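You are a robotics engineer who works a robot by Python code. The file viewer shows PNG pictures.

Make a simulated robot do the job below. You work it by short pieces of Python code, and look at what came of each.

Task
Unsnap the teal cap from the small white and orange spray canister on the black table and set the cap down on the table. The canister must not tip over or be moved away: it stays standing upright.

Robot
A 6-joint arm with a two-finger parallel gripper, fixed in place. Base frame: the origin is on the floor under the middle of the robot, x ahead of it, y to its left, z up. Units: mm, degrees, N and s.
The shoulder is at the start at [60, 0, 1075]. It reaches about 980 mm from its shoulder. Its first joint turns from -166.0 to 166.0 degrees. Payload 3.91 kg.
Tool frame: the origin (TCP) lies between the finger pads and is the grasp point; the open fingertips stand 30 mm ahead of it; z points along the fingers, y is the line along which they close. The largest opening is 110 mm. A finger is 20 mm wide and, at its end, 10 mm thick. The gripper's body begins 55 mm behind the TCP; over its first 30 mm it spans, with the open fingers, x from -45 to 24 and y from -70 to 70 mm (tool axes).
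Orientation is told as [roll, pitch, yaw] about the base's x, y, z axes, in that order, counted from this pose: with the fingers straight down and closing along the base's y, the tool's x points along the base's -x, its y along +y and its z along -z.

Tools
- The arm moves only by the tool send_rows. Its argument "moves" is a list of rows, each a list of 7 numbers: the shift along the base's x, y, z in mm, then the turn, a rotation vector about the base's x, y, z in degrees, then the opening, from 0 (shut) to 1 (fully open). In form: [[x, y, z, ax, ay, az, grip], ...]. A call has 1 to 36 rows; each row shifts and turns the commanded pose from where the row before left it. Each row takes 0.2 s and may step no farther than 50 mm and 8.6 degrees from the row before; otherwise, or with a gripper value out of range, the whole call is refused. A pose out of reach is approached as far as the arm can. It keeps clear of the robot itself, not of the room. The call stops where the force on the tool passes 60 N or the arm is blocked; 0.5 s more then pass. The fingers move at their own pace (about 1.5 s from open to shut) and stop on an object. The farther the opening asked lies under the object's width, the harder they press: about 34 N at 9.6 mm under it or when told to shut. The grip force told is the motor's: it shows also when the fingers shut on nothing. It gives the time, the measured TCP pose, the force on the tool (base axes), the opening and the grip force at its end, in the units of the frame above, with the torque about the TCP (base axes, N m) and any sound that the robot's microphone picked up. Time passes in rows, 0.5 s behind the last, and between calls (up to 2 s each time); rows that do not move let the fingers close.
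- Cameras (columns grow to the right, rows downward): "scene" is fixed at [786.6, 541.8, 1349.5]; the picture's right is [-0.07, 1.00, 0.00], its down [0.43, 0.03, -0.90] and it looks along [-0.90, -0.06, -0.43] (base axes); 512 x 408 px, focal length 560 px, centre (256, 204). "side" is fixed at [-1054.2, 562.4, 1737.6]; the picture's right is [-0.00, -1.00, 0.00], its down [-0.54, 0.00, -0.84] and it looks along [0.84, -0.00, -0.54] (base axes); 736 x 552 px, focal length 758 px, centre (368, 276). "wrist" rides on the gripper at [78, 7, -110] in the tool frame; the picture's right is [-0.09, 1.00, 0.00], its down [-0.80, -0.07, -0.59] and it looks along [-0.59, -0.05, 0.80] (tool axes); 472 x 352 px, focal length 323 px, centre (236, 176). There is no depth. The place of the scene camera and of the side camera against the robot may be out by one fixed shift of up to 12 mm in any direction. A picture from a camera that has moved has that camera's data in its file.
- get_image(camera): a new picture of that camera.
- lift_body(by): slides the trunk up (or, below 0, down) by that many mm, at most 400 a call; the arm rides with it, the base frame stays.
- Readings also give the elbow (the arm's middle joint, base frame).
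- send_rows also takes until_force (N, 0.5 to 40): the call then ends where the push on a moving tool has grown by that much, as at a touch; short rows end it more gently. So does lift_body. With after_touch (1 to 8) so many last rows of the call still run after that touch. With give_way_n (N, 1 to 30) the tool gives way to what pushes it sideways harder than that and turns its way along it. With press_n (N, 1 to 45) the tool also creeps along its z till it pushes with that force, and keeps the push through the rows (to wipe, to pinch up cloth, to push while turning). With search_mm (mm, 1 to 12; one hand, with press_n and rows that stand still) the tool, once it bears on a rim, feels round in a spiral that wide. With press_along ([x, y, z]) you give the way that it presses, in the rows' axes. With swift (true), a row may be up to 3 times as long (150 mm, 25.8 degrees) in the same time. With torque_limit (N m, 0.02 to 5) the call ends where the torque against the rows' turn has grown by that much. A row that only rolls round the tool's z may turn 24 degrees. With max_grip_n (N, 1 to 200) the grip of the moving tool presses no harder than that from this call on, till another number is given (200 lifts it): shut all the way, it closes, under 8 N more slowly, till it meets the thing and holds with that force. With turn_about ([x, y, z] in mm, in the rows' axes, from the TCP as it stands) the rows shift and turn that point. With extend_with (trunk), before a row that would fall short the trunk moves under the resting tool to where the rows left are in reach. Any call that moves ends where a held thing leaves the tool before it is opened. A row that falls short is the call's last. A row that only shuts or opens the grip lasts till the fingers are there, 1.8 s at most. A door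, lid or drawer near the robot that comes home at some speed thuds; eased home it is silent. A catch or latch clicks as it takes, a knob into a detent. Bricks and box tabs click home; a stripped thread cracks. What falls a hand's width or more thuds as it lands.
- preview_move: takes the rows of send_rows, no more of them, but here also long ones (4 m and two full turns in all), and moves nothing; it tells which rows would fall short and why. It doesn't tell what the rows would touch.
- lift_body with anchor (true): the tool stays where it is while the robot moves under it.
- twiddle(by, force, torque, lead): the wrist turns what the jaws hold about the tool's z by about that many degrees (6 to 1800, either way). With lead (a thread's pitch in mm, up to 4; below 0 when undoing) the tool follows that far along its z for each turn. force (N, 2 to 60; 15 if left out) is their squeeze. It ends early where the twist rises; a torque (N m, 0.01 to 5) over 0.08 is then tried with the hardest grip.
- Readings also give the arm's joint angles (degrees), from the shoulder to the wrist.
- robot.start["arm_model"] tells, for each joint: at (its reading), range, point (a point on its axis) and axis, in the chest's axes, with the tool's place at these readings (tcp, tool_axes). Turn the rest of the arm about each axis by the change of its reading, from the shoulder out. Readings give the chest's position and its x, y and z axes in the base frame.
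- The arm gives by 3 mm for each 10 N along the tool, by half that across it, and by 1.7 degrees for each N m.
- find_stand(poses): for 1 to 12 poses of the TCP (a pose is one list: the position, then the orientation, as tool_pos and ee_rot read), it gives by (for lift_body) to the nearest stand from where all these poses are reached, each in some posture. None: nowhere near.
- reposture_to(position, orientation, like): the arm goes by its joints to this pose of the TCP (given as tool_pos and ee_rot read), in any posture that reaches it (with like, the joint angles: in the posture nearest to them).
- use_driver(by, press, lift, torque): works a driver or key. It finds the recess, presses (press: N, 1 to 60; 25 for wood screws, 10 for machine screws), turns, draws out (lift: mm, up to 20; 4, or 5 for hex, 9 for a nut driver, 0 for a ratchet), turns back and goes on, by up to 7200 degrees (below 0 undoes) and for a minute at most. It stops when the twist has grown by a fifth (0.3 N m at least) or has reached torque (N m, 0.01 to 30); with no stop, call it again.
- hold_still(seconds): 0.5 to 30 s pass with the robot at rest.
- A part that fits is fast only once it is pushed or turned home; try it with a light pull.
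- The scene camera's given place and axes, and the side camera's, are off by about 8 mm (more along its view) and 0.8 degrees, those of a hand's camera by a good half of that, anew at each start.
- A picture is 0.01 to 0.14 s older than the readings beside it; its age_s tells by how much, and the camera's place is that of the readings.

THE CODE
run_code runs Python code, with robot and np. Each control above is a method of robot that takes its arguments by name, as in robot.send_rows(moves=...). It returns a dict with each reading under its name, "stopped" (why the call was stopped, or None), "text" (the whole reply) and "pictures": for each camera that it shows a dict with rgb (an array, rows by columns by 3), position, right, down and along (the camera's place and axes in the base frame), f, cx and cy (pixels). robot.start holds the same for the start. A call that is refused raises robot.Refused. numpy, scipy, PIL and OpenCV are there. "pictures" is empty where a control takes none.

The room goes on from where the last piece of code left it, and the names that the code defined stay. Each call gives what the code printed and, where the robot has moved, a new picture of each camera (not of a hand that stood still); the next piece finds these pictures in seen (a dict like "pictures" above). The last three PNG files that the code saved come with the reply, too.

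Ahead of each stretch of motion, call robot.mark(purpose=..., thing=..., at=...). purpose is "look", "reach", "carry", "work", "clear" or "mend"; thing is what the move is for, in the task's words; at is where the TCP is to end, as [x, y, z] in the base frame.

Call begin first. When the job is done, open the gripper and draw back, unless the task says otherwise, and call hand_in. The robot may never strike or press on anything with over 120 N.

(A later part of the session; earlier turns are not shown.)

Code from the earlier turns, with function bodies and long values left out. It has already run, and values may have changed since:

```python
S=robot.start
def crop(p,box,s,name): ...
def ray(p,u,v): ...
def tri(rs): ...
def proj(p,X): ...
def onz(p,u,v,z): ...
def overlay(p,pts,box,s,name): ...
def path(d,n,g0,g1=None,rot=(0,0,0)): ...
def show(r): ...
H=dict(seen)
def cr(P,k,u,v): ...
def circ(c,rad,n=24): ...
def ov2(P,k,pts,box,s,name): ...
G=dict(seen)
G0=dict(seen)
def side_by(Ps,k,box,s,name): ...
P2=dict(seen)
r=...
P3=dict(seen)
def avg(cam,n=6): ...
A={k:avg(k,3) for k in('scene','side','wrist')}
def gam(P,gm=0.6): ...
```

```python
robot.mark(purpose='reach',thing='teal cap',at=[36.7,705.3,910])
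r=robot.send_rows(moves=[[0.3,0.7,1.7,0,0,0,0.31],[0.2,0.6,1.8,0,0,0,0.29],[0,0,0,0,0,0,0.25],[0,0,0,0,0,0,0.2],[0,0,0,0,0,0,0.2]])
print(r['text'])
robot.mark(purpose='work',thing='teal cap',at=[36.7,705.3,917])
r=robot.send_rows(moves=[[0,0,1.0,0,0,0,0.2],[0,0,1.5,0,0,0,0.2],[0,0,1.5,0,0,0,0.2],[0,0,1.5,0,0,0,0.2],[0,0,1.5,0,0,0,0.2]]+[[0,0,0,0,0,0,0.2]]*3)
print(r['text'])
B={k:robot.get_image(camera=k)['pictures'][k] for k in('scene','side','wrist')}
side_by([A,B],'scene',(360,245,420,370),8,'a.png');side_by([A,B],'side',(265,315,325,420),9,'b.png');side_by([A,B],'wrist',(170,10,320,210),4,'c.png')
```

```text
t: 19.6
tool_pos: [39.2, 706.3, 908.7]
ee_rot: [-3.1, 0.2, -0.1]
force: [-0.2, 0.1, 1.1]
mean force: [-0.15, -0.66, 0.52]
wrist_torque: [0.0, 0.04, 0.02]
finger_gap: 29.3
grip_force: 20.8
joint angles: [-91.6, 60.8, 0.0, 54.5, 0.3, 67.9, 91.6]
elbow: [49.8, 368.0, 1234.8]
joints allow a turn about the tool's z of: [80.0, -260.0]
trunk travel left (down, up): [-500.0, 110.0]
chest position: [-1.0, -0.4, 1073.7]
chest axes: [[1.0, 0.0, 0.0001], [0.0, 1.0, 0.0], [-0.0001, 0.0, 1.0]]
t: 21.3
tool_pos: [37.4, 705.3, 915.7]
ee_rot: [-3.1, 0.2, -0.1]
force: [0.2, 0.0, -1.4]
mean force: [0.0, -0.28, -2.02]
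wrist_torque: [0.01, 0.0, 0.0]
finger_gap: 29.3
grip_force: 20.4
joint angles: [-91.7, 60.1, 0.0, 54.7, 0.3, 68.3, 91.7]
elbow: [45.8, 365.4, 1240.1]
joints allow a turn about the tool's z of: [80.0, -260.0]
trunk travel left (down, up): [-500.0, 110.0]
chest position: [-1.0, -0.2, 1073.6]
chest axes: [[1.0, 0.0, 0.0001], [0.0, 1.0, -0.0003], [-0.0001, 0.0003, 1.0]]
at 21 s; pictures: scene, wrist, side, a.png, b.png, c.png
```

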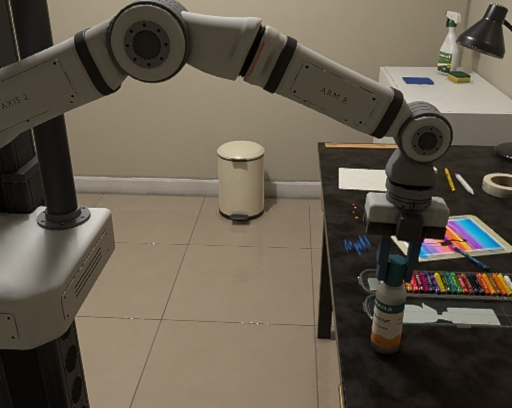

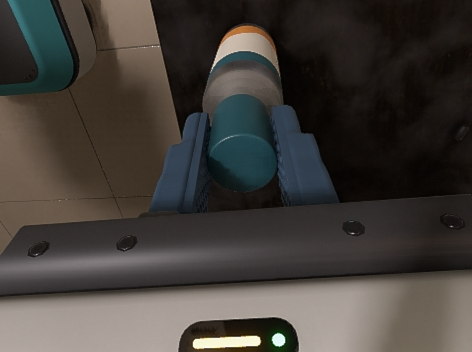

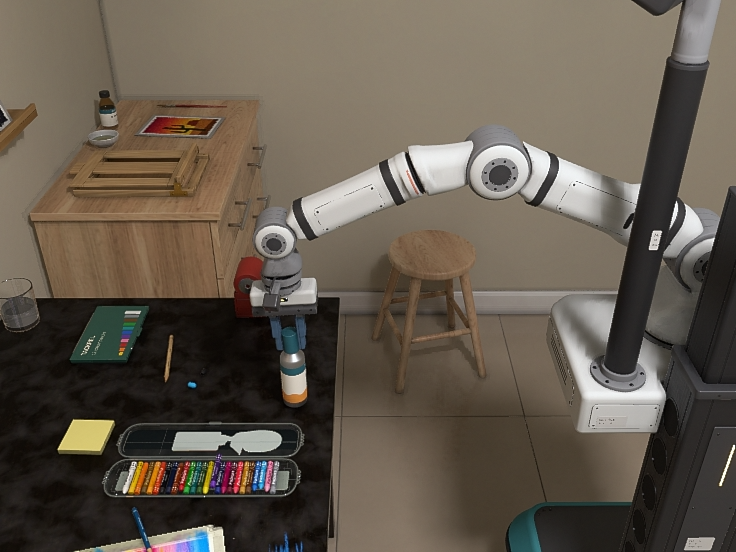

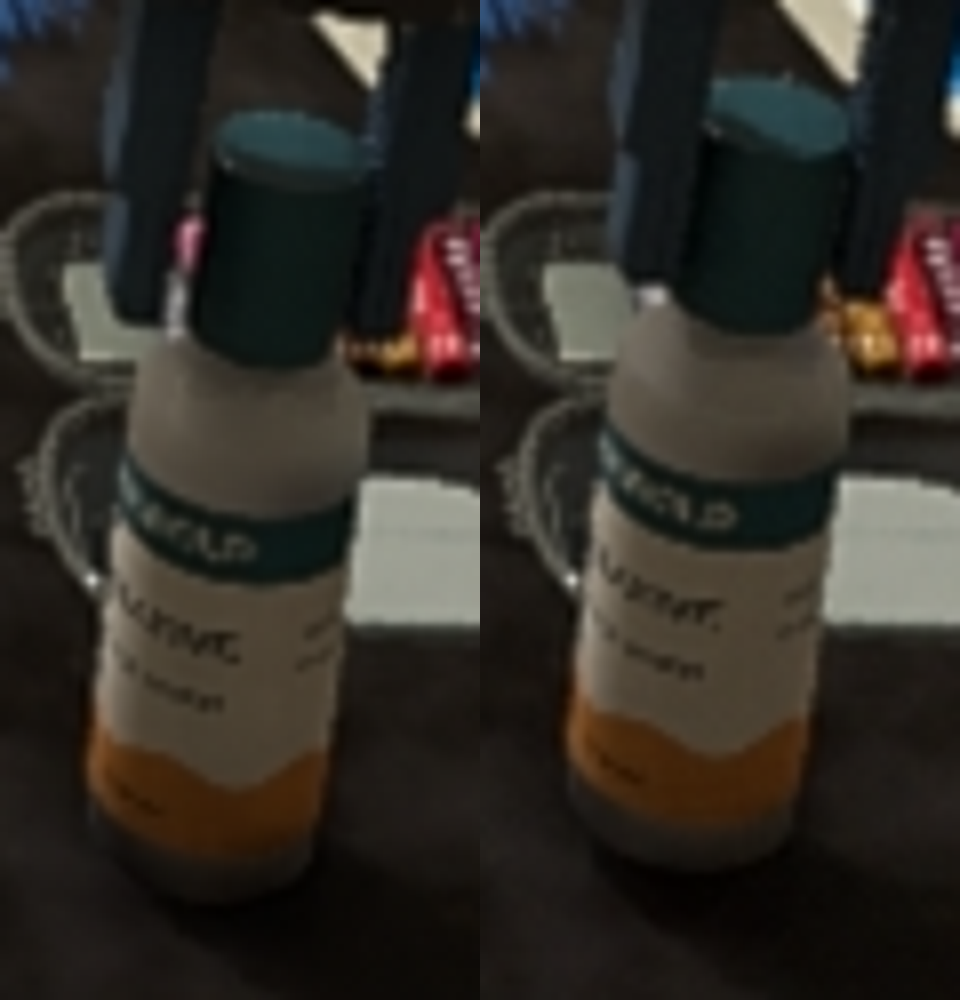

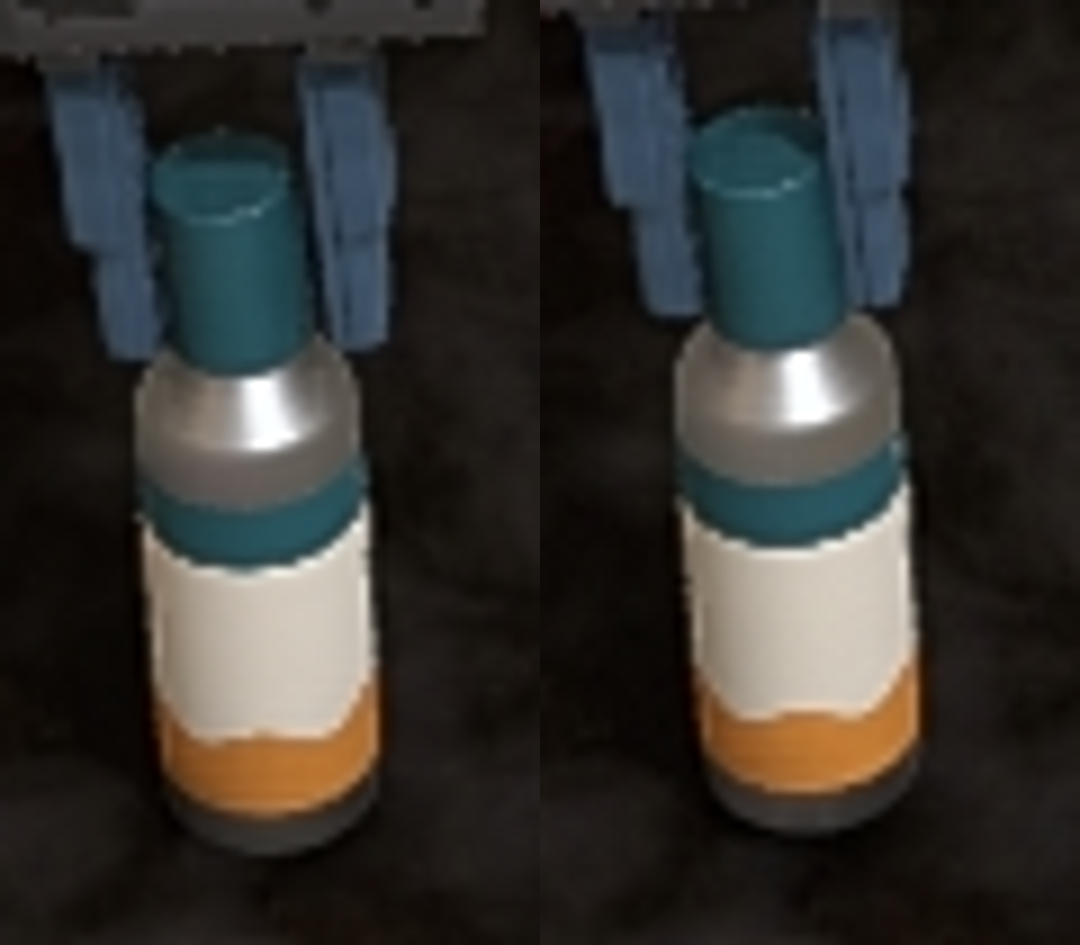

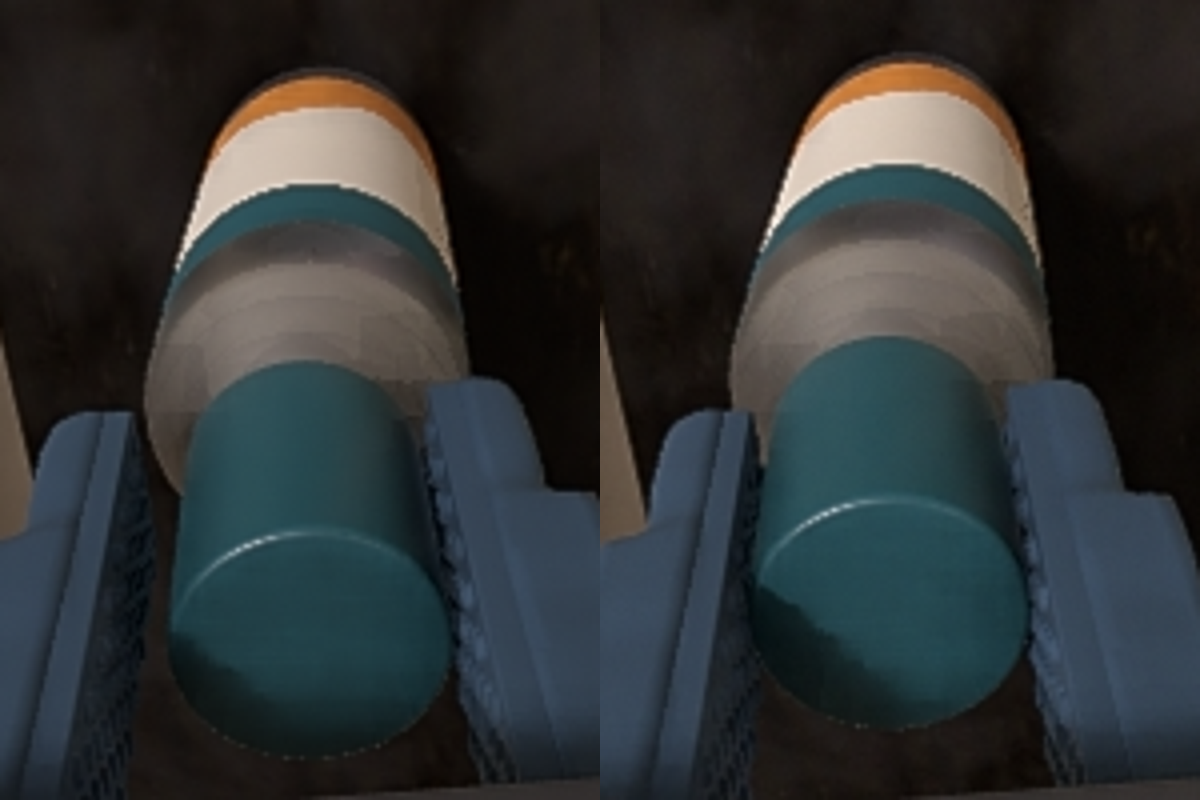

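```python
def orange(p):
    a=p['rgb'].astype(float)[:110,150:340]
    m=(a[...,0]>110)&(a[...,0]>1.45*a[...,1])&(a[...,1]>1.5*a[...,2])
    v,u=np.nonzero(m);return round(u.mean()+150,1),round(v.mean(),1),len(u)
print(orange(G0['wrist']),orange(P2['wrist']),orange(B['wrist']))
robot.mark(purpose='work',thing='teal cap',at=[37,708,908])
r=robot.send_rows(moves=[[0,0,-3,0,0,0,0.17],[0,0,-3,0,0,0,0.15],[0,0,-2,0,0,0,0.15],[0,0,-1.5,0,0,0,0.15]])
show(r)
r=robot.send_rows(moves=[[0,0,0,0,0,0,0.15]]+[[0,0,0,-0.6,0,0,0.15]]*6+[[0,0,0,0,0,0,0.15]]*2,turn_about=[0,-1.8,-34],press_n=11)
print(r['text'])
C={k:robot.get_image(camera=k)['pictures'][k] for k in('scene','side','wrist')}
print(orange(C['wrist']))
side_by([A,C],'scene',(360,245,420,370),8,'a.png');side_by([A,C],'side',(265,315,325,420),9,'b.png');side_by([B,C],'wrist',(170,10,320,210),4,'c.png')
```

```text
(np.float64(237.3), np.float64(32.8), 237) (np.float64(239.9), np.float64(32.7), 242) (np.float64(248.2), np.float64(31.9), 240)
{'stopped': None, 't': 22.4, 'tool_pos': [38.1, 705.4, 909.2], 'ee_rot': [-3.1, 0.2, -0.1], 'force': [0.0, -0.9, 4.5], 'wrist_torque': [-0.05, -0.02, -0.03], 'finger_gap': 28.8, 'grip_force': 33.4}
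t: 24.4
tool_pos: [36.7, 710.1, 908.0]
ee_rot: [-5.2, 0.1, -0.1]
force: [0.2, 3.1, 8.8]
mean force: [-0.4, 3.19, 9.32]
wrist_torque: [0.64, 0.06, 0.0]
finger_gap: 28.8
grip_force: 33.6
joint angles: [-91.8, 63.1, 0.0, 49.9, 0.2, 72.3, 91.8]
elbow: [47.5, 373.6, 1222.4]
joints allow a turn about the tool's z of: [80.0, -260.0]
trunk travel left (down, up): [-500.0, 110.0]
chest position: [-1.0, -0.9, 1073.7]
chest axes: [[1.0, 0.0, 0.0001], [0.0, 1.0, 0.0004], [-0.0001, -0.0004, 1.0]]
(np.float64(247.6), np.float64(30.5), 211)
at 24 s; pictures: scene, wrist, side, a.png, b.png, c.png
```

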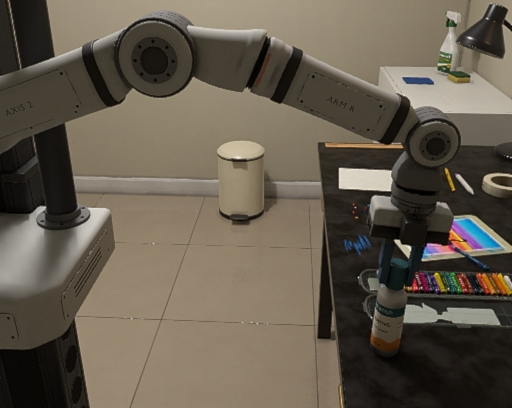

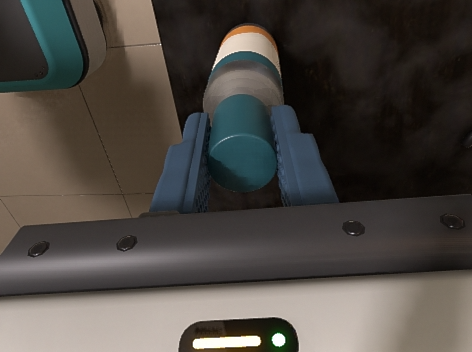

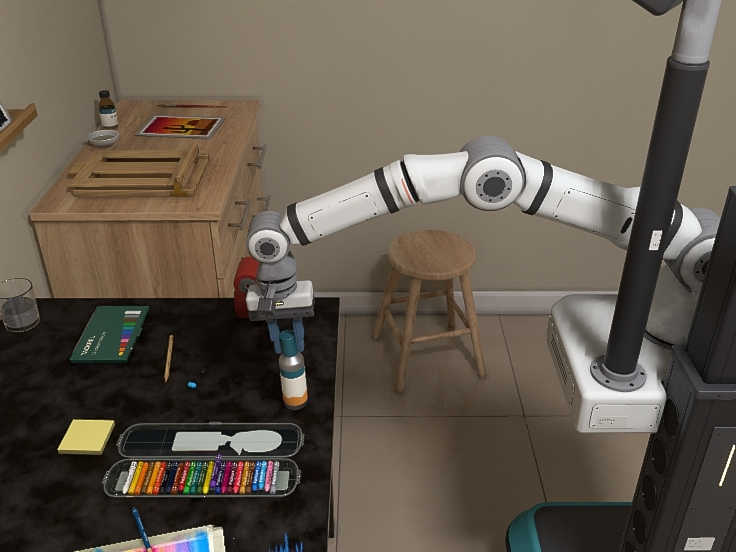

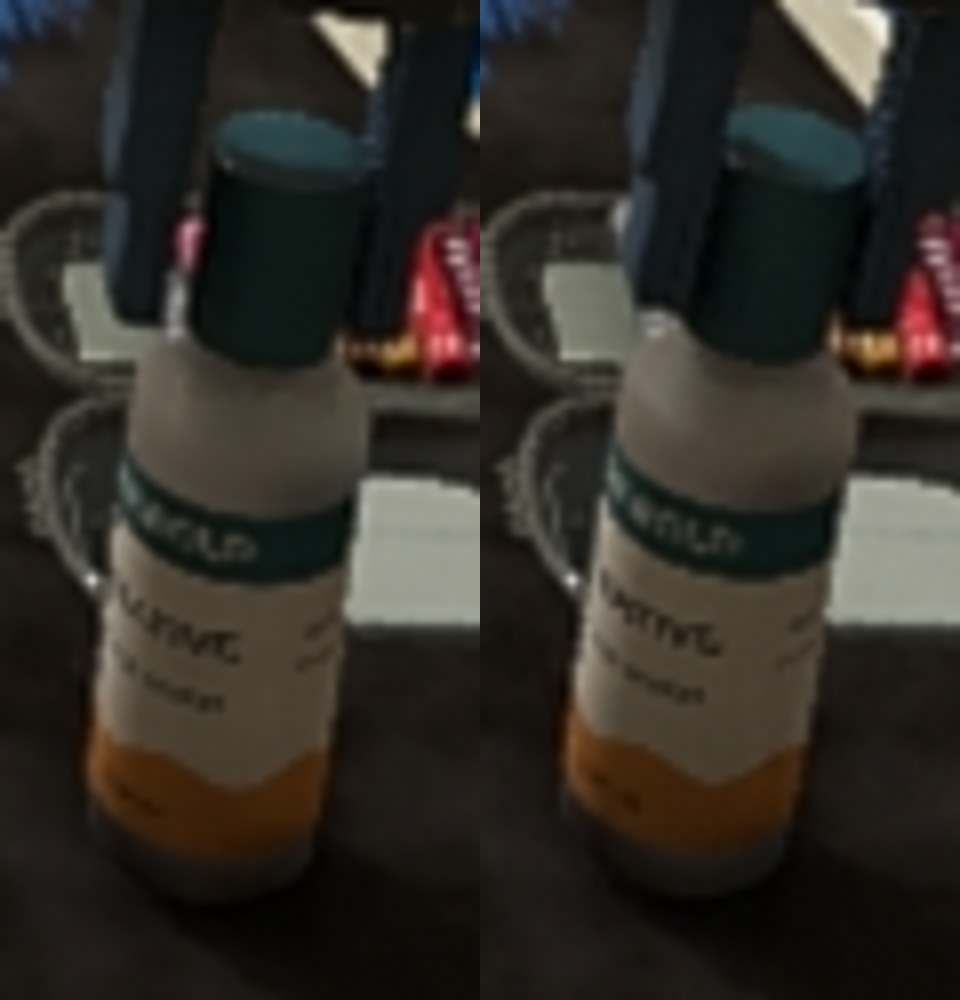

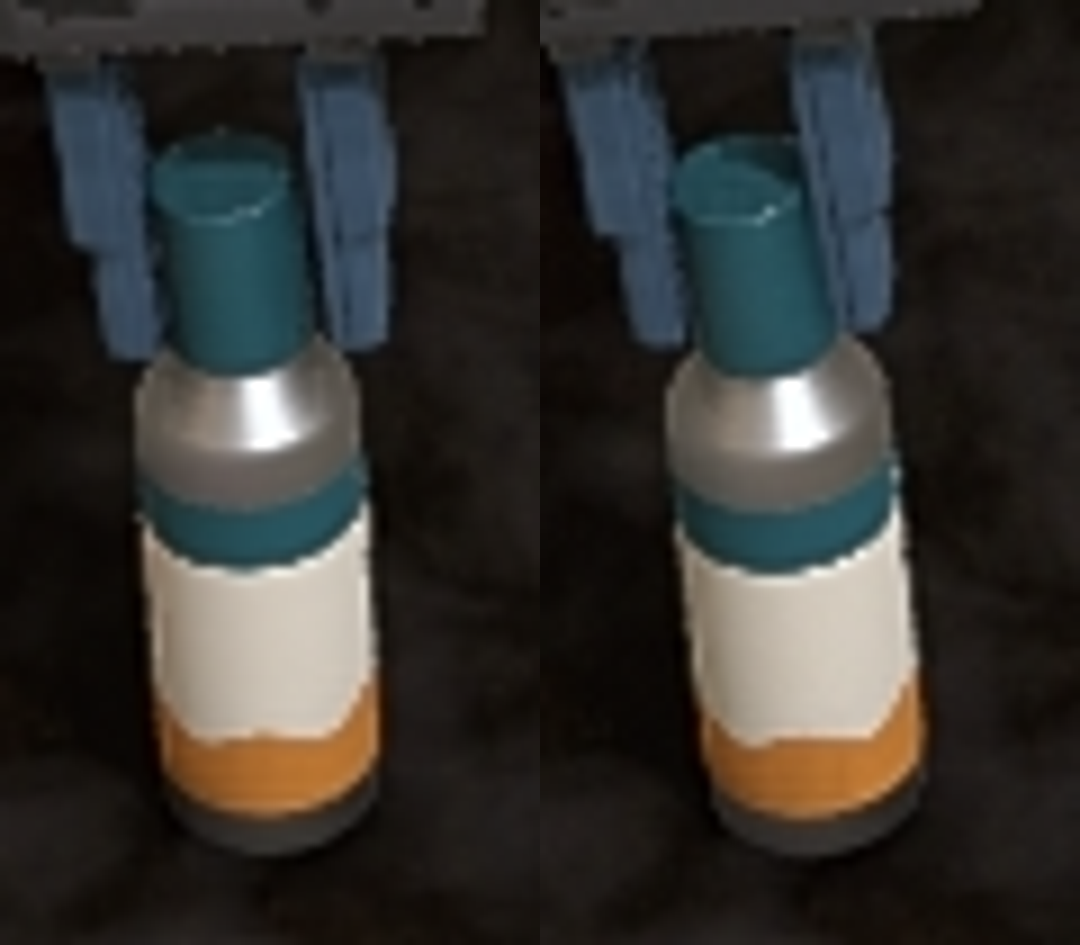

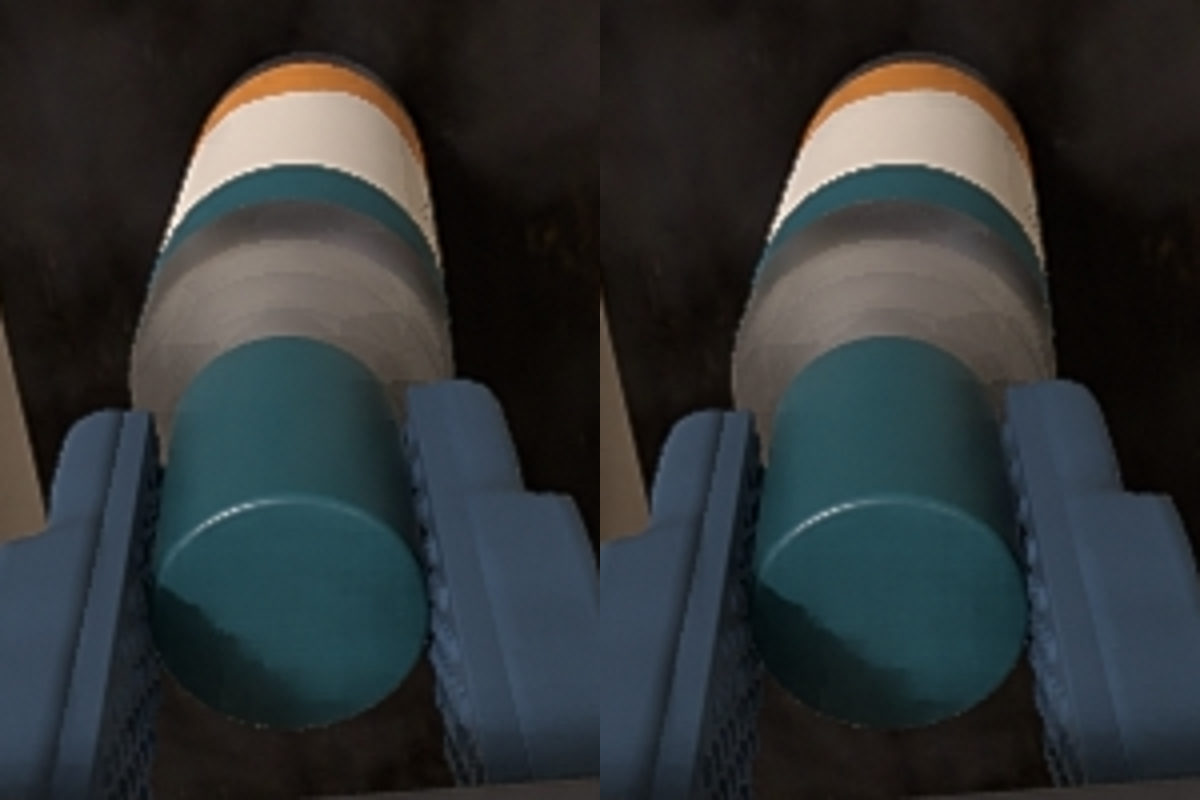

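```python
robot.mark(purpose='work',thing='teal cap',at=[37,708,908])
r=robot.send_rows(moves=[[0,0,0,0,0,0,0.15]]*3+[[0,-0.5,0,0,0,0,0.15]]*5+[[0,0,0,0,0,0,0.15]]*2,press_n=18)
print(r['text'])
D={k:robot.get_image(camera=k)['pictures'][k] for k in('scene','side','wrist')}
print(orange(D['wrist']))
side_by([C,D],'scene',(360,245,420,370),8,'a.png');side_by([C,D],'side',(265,315,325,420),9,'b.png');side_by([C,D],'wrist',(170,10,320,210),4,'c.png')
```

```text
t: 26.6
tool_pos: [37.0, 708.5, 908.5]
ee_rot: [-4.6, 0.1, -0.1]
force: [0.3, 3.4, 16.8]
mean force: [-0.55, 3.01, 15.14]
wrist_torque: [0.75, 0.06, -0.03]
finger_gap: 29.2
grip_force: 32.9
joint angles: [-91.8, 62.4, 0.0, 51.4, 0.2, 71.0, 91.8]
elbow: [47.2, 372.1, 1226.9]
joints allow a turn about the tool's z of: [80.0, -260.0]
trunk travel left (down, up): [-500.0, 110.0]
chest position: [0.4, -0.6, 1074.4]
chest axes: [[1.0, 0.0, 0.0001], [0.0, 1.0, 0.001], [-0.0001, -0.001, 1.0]]
(np.float64(248.3), np.float64(30.6), 222)
at 27 s; pictures: scene, wrist, side, a.png, b.png, c.png
```

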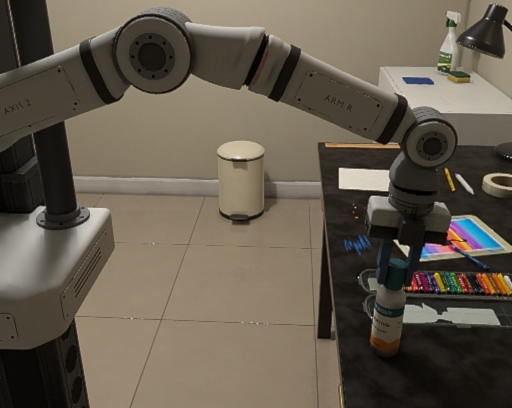

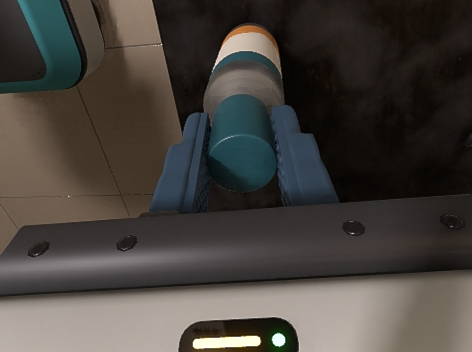

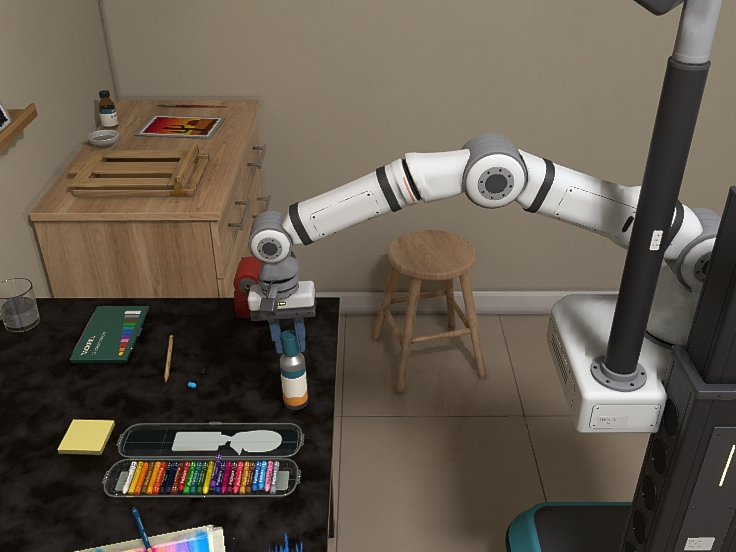

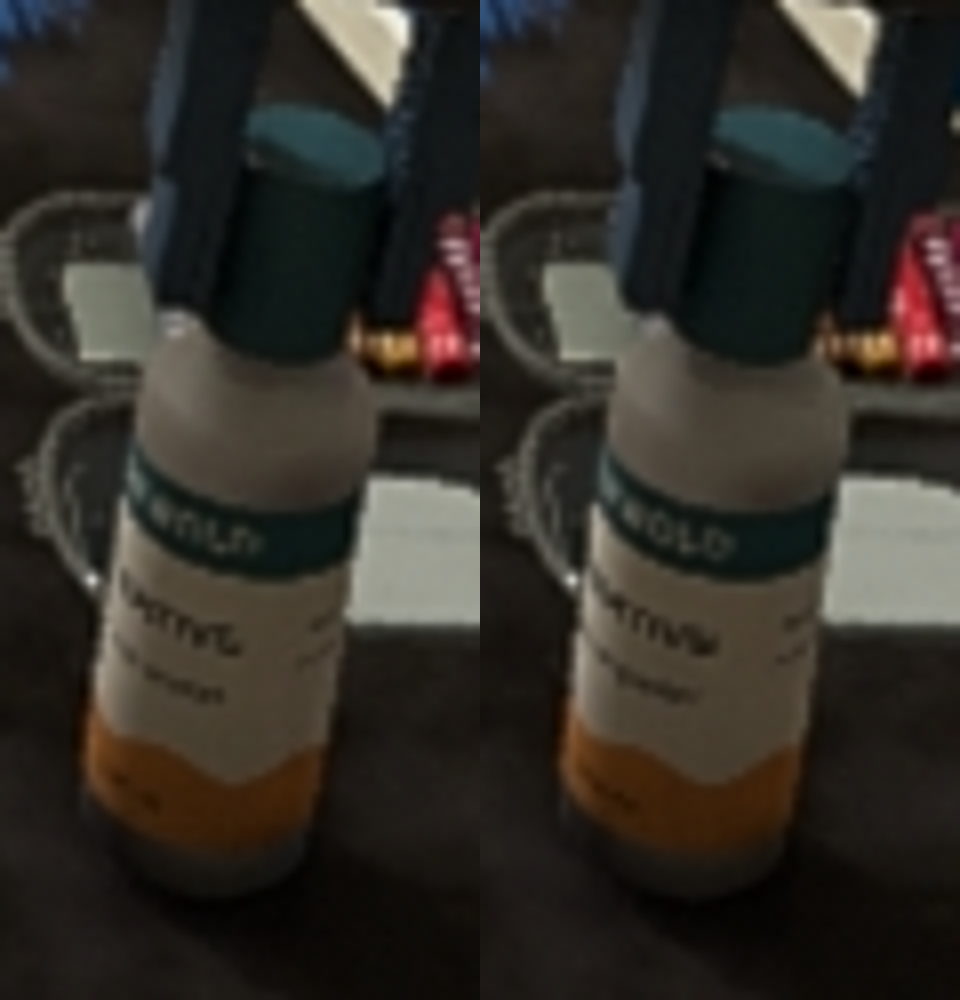

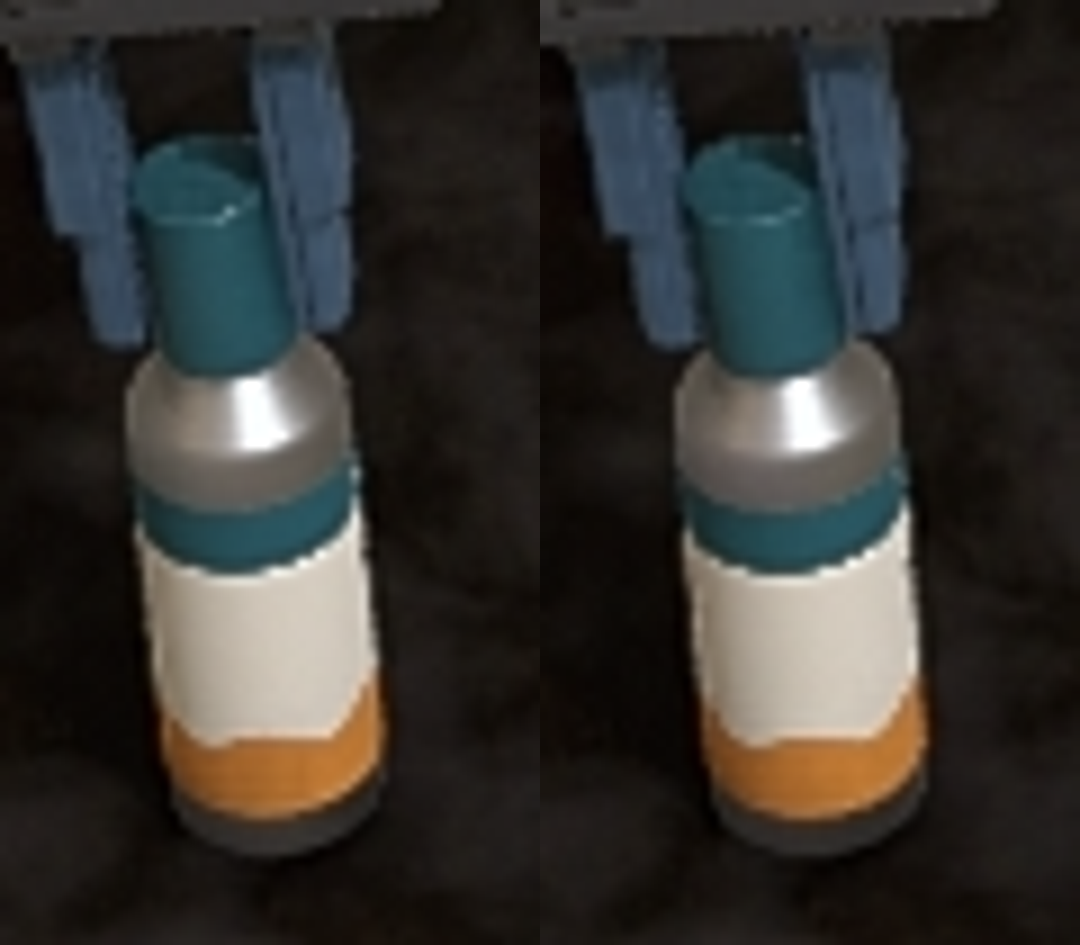

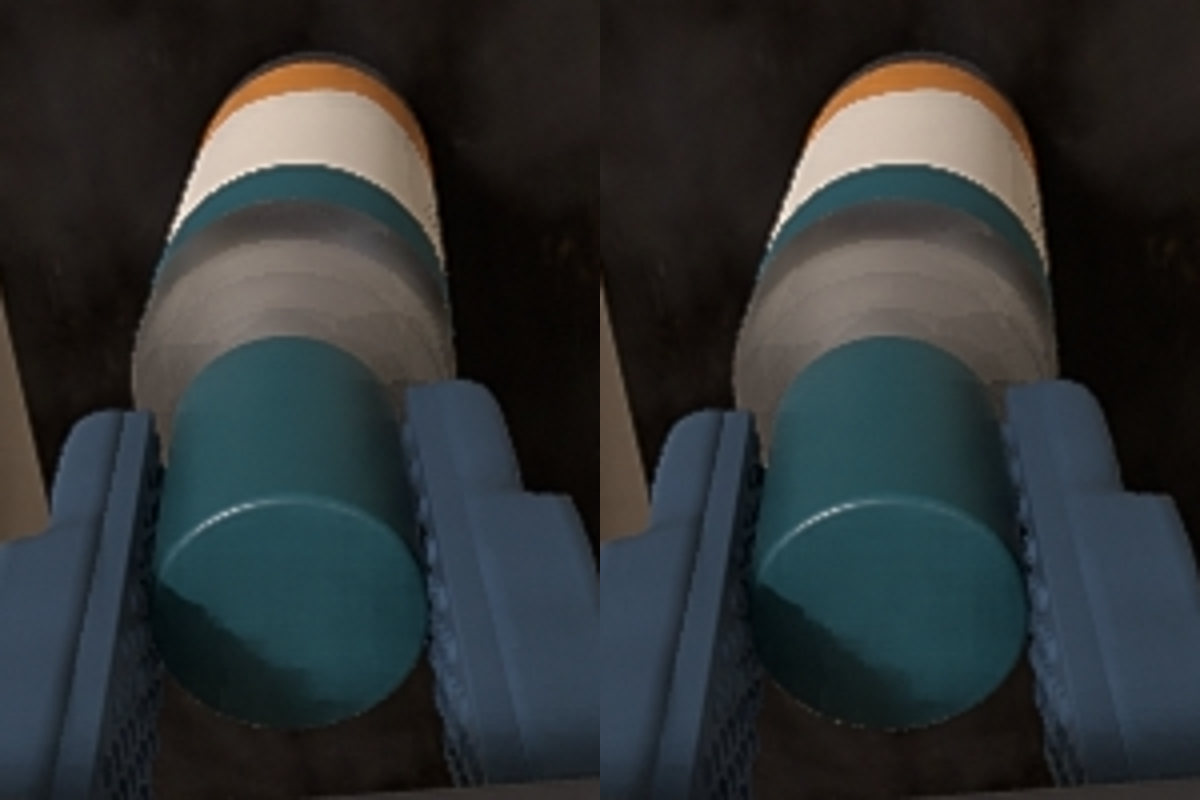

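```python
robot.mark(purpose='work',thing='teal cap',at=[37,709,908])
r=robot.send_rows(moves=[[0,-0.2,0,-0.6,0,0,0.15]]*5+[[0,0,0,0,0,0,0.15]]*2,turn_about=[0,-2.7,-33],press_n=18)
print(r['text'])
E={k:robot.get_image(camera=k)['pictures'][k] for k in('scene','side','wrist')}
print(orange(E['wrist']))
side_by([D,E],'scene',(360,245,420,370),8,'a.png');side_by([D,E],'side',(265,315,325,420),9,'b.png');side_by([D,E],'wrist',(170,10,320,210),4,'c.png')
```

```text
t: 28.2
tool_pos: [37.2, 709.4, 908.2]
ee_rot: [-6.9, -0.1, -0.1]
force: [-1.0, 6.5, 15.3]
mean force: [-0.33, 5.59, 15.97]
wrist_torque: [1.1, 0.07, 0.04]
finger_gap: 29.4
grip_force: 33.8
joint angles: [-91.8, 64.5, 0.0, 47.2, 0.2, 75.3, 91.9]
elbow: [49.1, 378.2, 1214.1]
joints allow a turn about the tool's z of: [80.0, -260.0]
trunk travel left (down, up): [-500.0, 110.0]
chest position: [0.3, -0.2, 1074.4]
chest axes: [[1.0, 0.0, 0.0002], [0.0, 1.0, 0.0007], [-0.0002, -0.0007, 1.0]]
(np.float64(254.3), np.float64(30.2), 226)
at 28 s; pictures: scene, wrist, side, a.png, b.png, c.png
```

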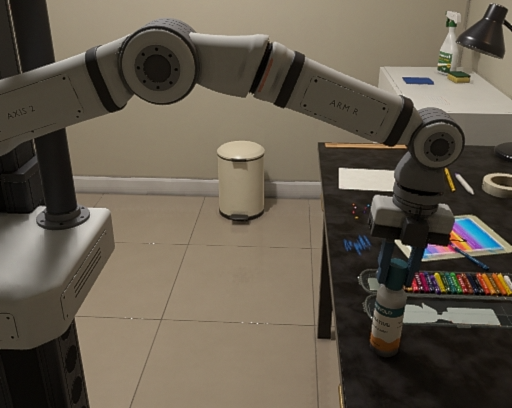

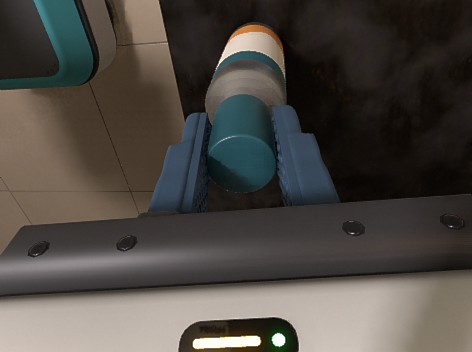

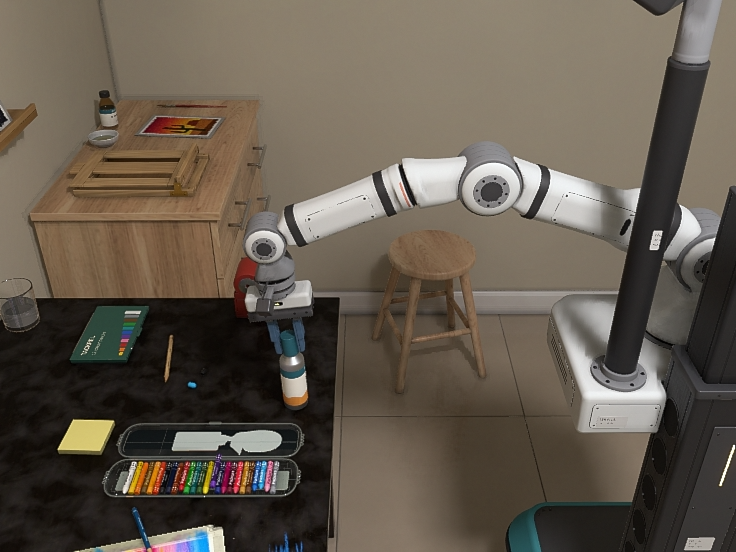

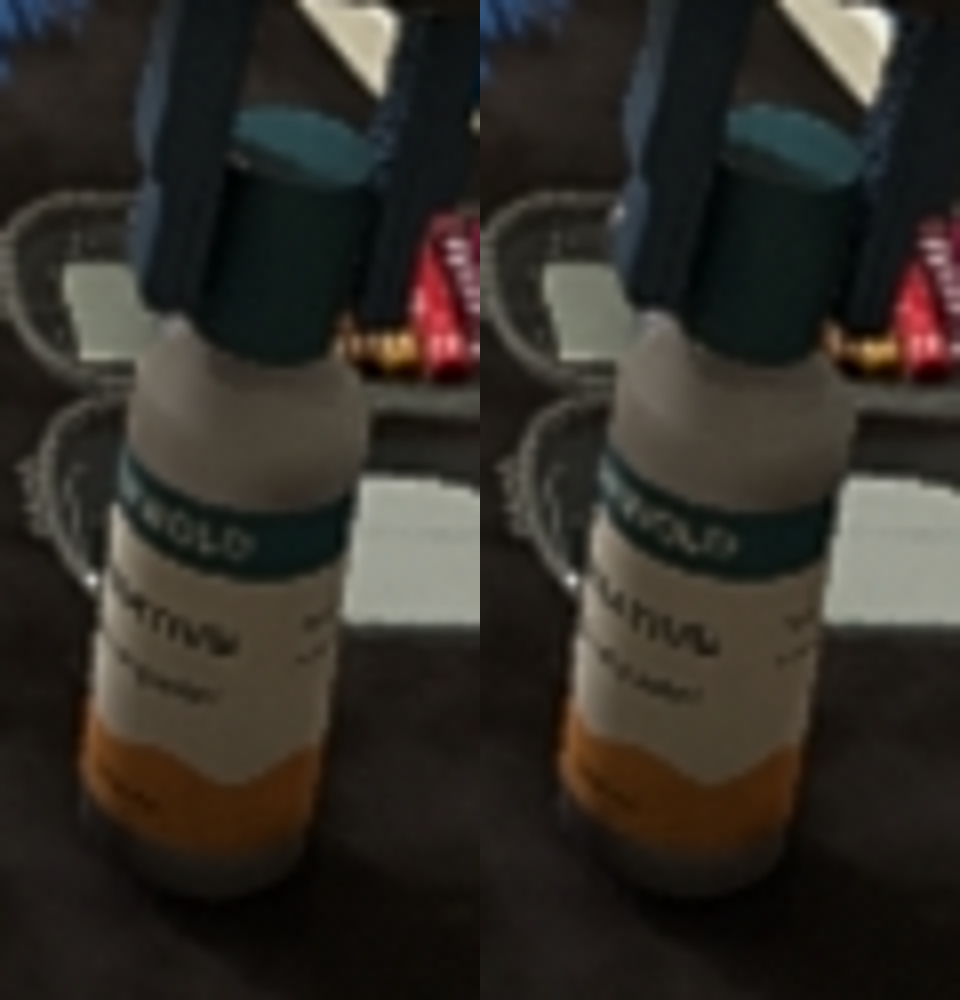

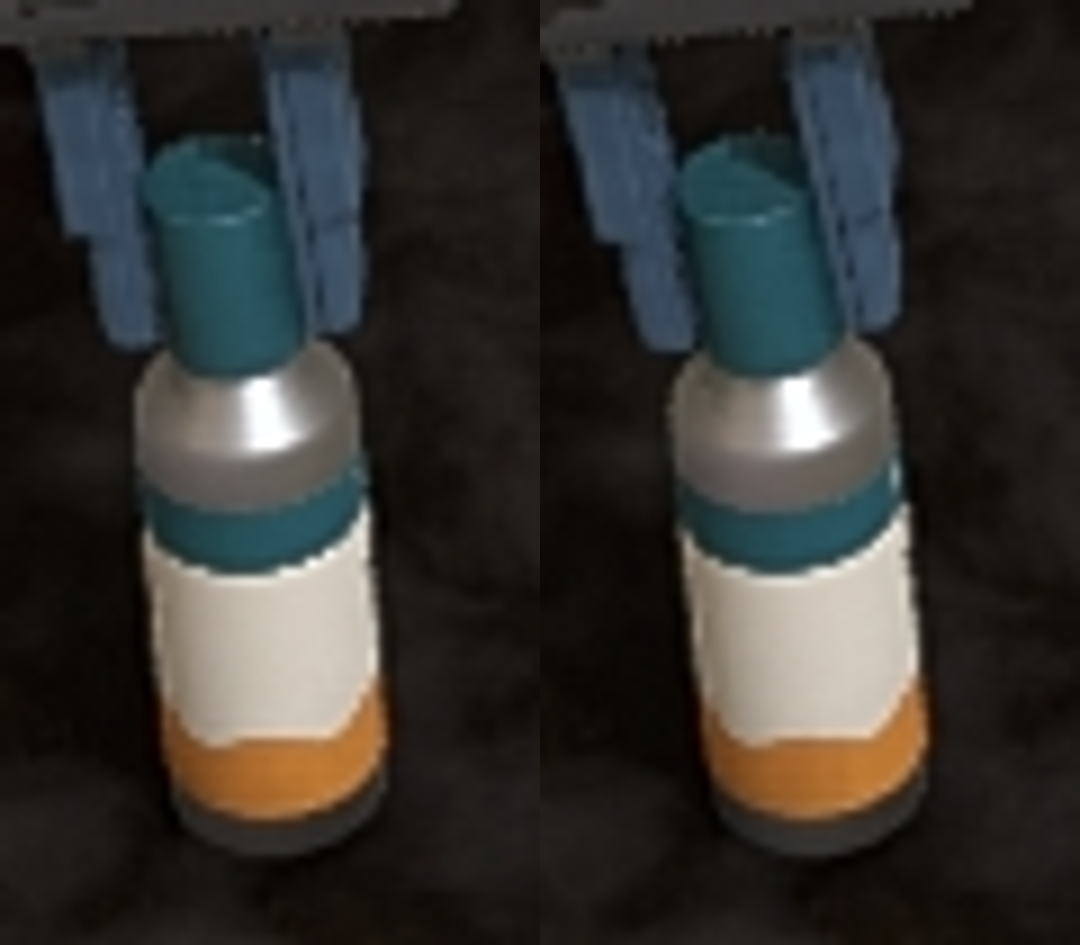

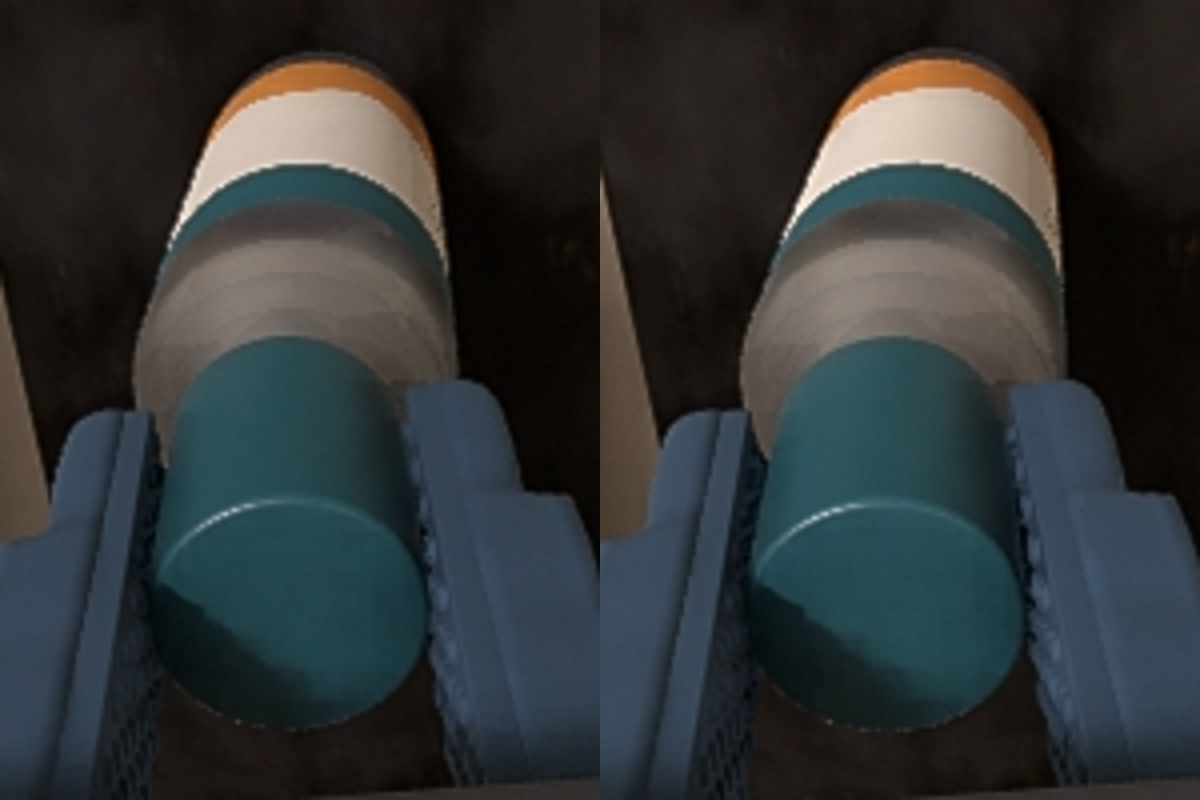

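```python
robot.mark(purpose='work',thing='teal cap',at=[37,704,909])
r=robot.send_rows(moves=[[0,0,0.3,1.05,0,0,0.15]]*2+[[0,0,0.8,1.05,0,0,0.15]]*4+[[0,0,0,0,0,0,0.15]]*2)
print(r['text'])
F={k:robot.get_image(camera=k)['pictures'][k] for k in('scene','side','wrist')}
print(orange(F['wrist']))
if r['mean force'][2]<9:
    r=robot.send_rows(moves=[[0,0,0,0.68,0,0,0.15]]*5+[[0,0,0,0,0,0,0.15]]*2,turn_about=[0,-2,-30],press_n=3.5)
    print(r['text'])
F2={k:robot.get_image(camera=k)['pictures'][k] for k in('scene','side','wrist')}
print(orange(F2['wrist']))
side_by([F,F2],'scene',(360,245,420,370),8,'a.png');side_by([F,F2],'side',(265,315,325,420),9,'b.png');side_by([F,F2],'wrist',(170,10,320,210),4,'c.png')
```

```text
t: 29.9
tool_pos: [37.1, 703.9, 909.0]
ee_rot: [-3.3, 0.2, -0.2]
force: [0.4, -1.6, 8.0]
mean force: [-0.35, -1.38, 8.59]
wrist_torque: [-0.1, -0.02, -0.02]
finger_gap: 29.0
grip_force: 33.4
joint angles: [-91.7, 60.7, 0.0, 54.9, 0.4, 67.7, 91.7]
elbow: [51.5, 367.6, 1236.0]
joints allow a turn about the tool's z of: [80.0, -260.0]
trunk travel left (down, up): [-500.0, 110.0]
chest position: [0.4, -0.2, 1074.3]
chest axes: [[1.0, 0.0, 0.0001], [0.0, 1.0, 0.0007], [-0.0001, -0.0007, 1.0]]
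(np.float64(247.4), np.float64(30.9), 228)
t: 31.6
tool_pos: [37.3, 702.3, 909.4]
ee_rot: [-0.2, 0.2, -0.2]
force: [-0.1, -1.3, 1.5]
mean force: [0.02, -1.25, 2.55]
wrist_torque: [-0.23, -0.01, 0.0]
finger_gap: 29.0
grip_force: 32.9
joint angles: [-91.8, 58.0, 0.0, 60.1, 0.2, 62.0, 91.9]
elbow: [48.4, 359.5, 1256.3]
joints allow a turn about the tool's z of: [80.0, -260.0]
trunk travel left (down, up): [-500.0, 110.0]
chest position: [-0.2, 0.6, 1075.2]
chest axes: [[1.0, 0.0, 0.0001], [0.0, 1.0, -0.0001], [-0.0001, 0.0001, 1.0]]
(np.float64(246.2), np.float64(31.5), 243)
at 32 s; pictures: scene, wrist, side, a.png, b.png, c.png
```

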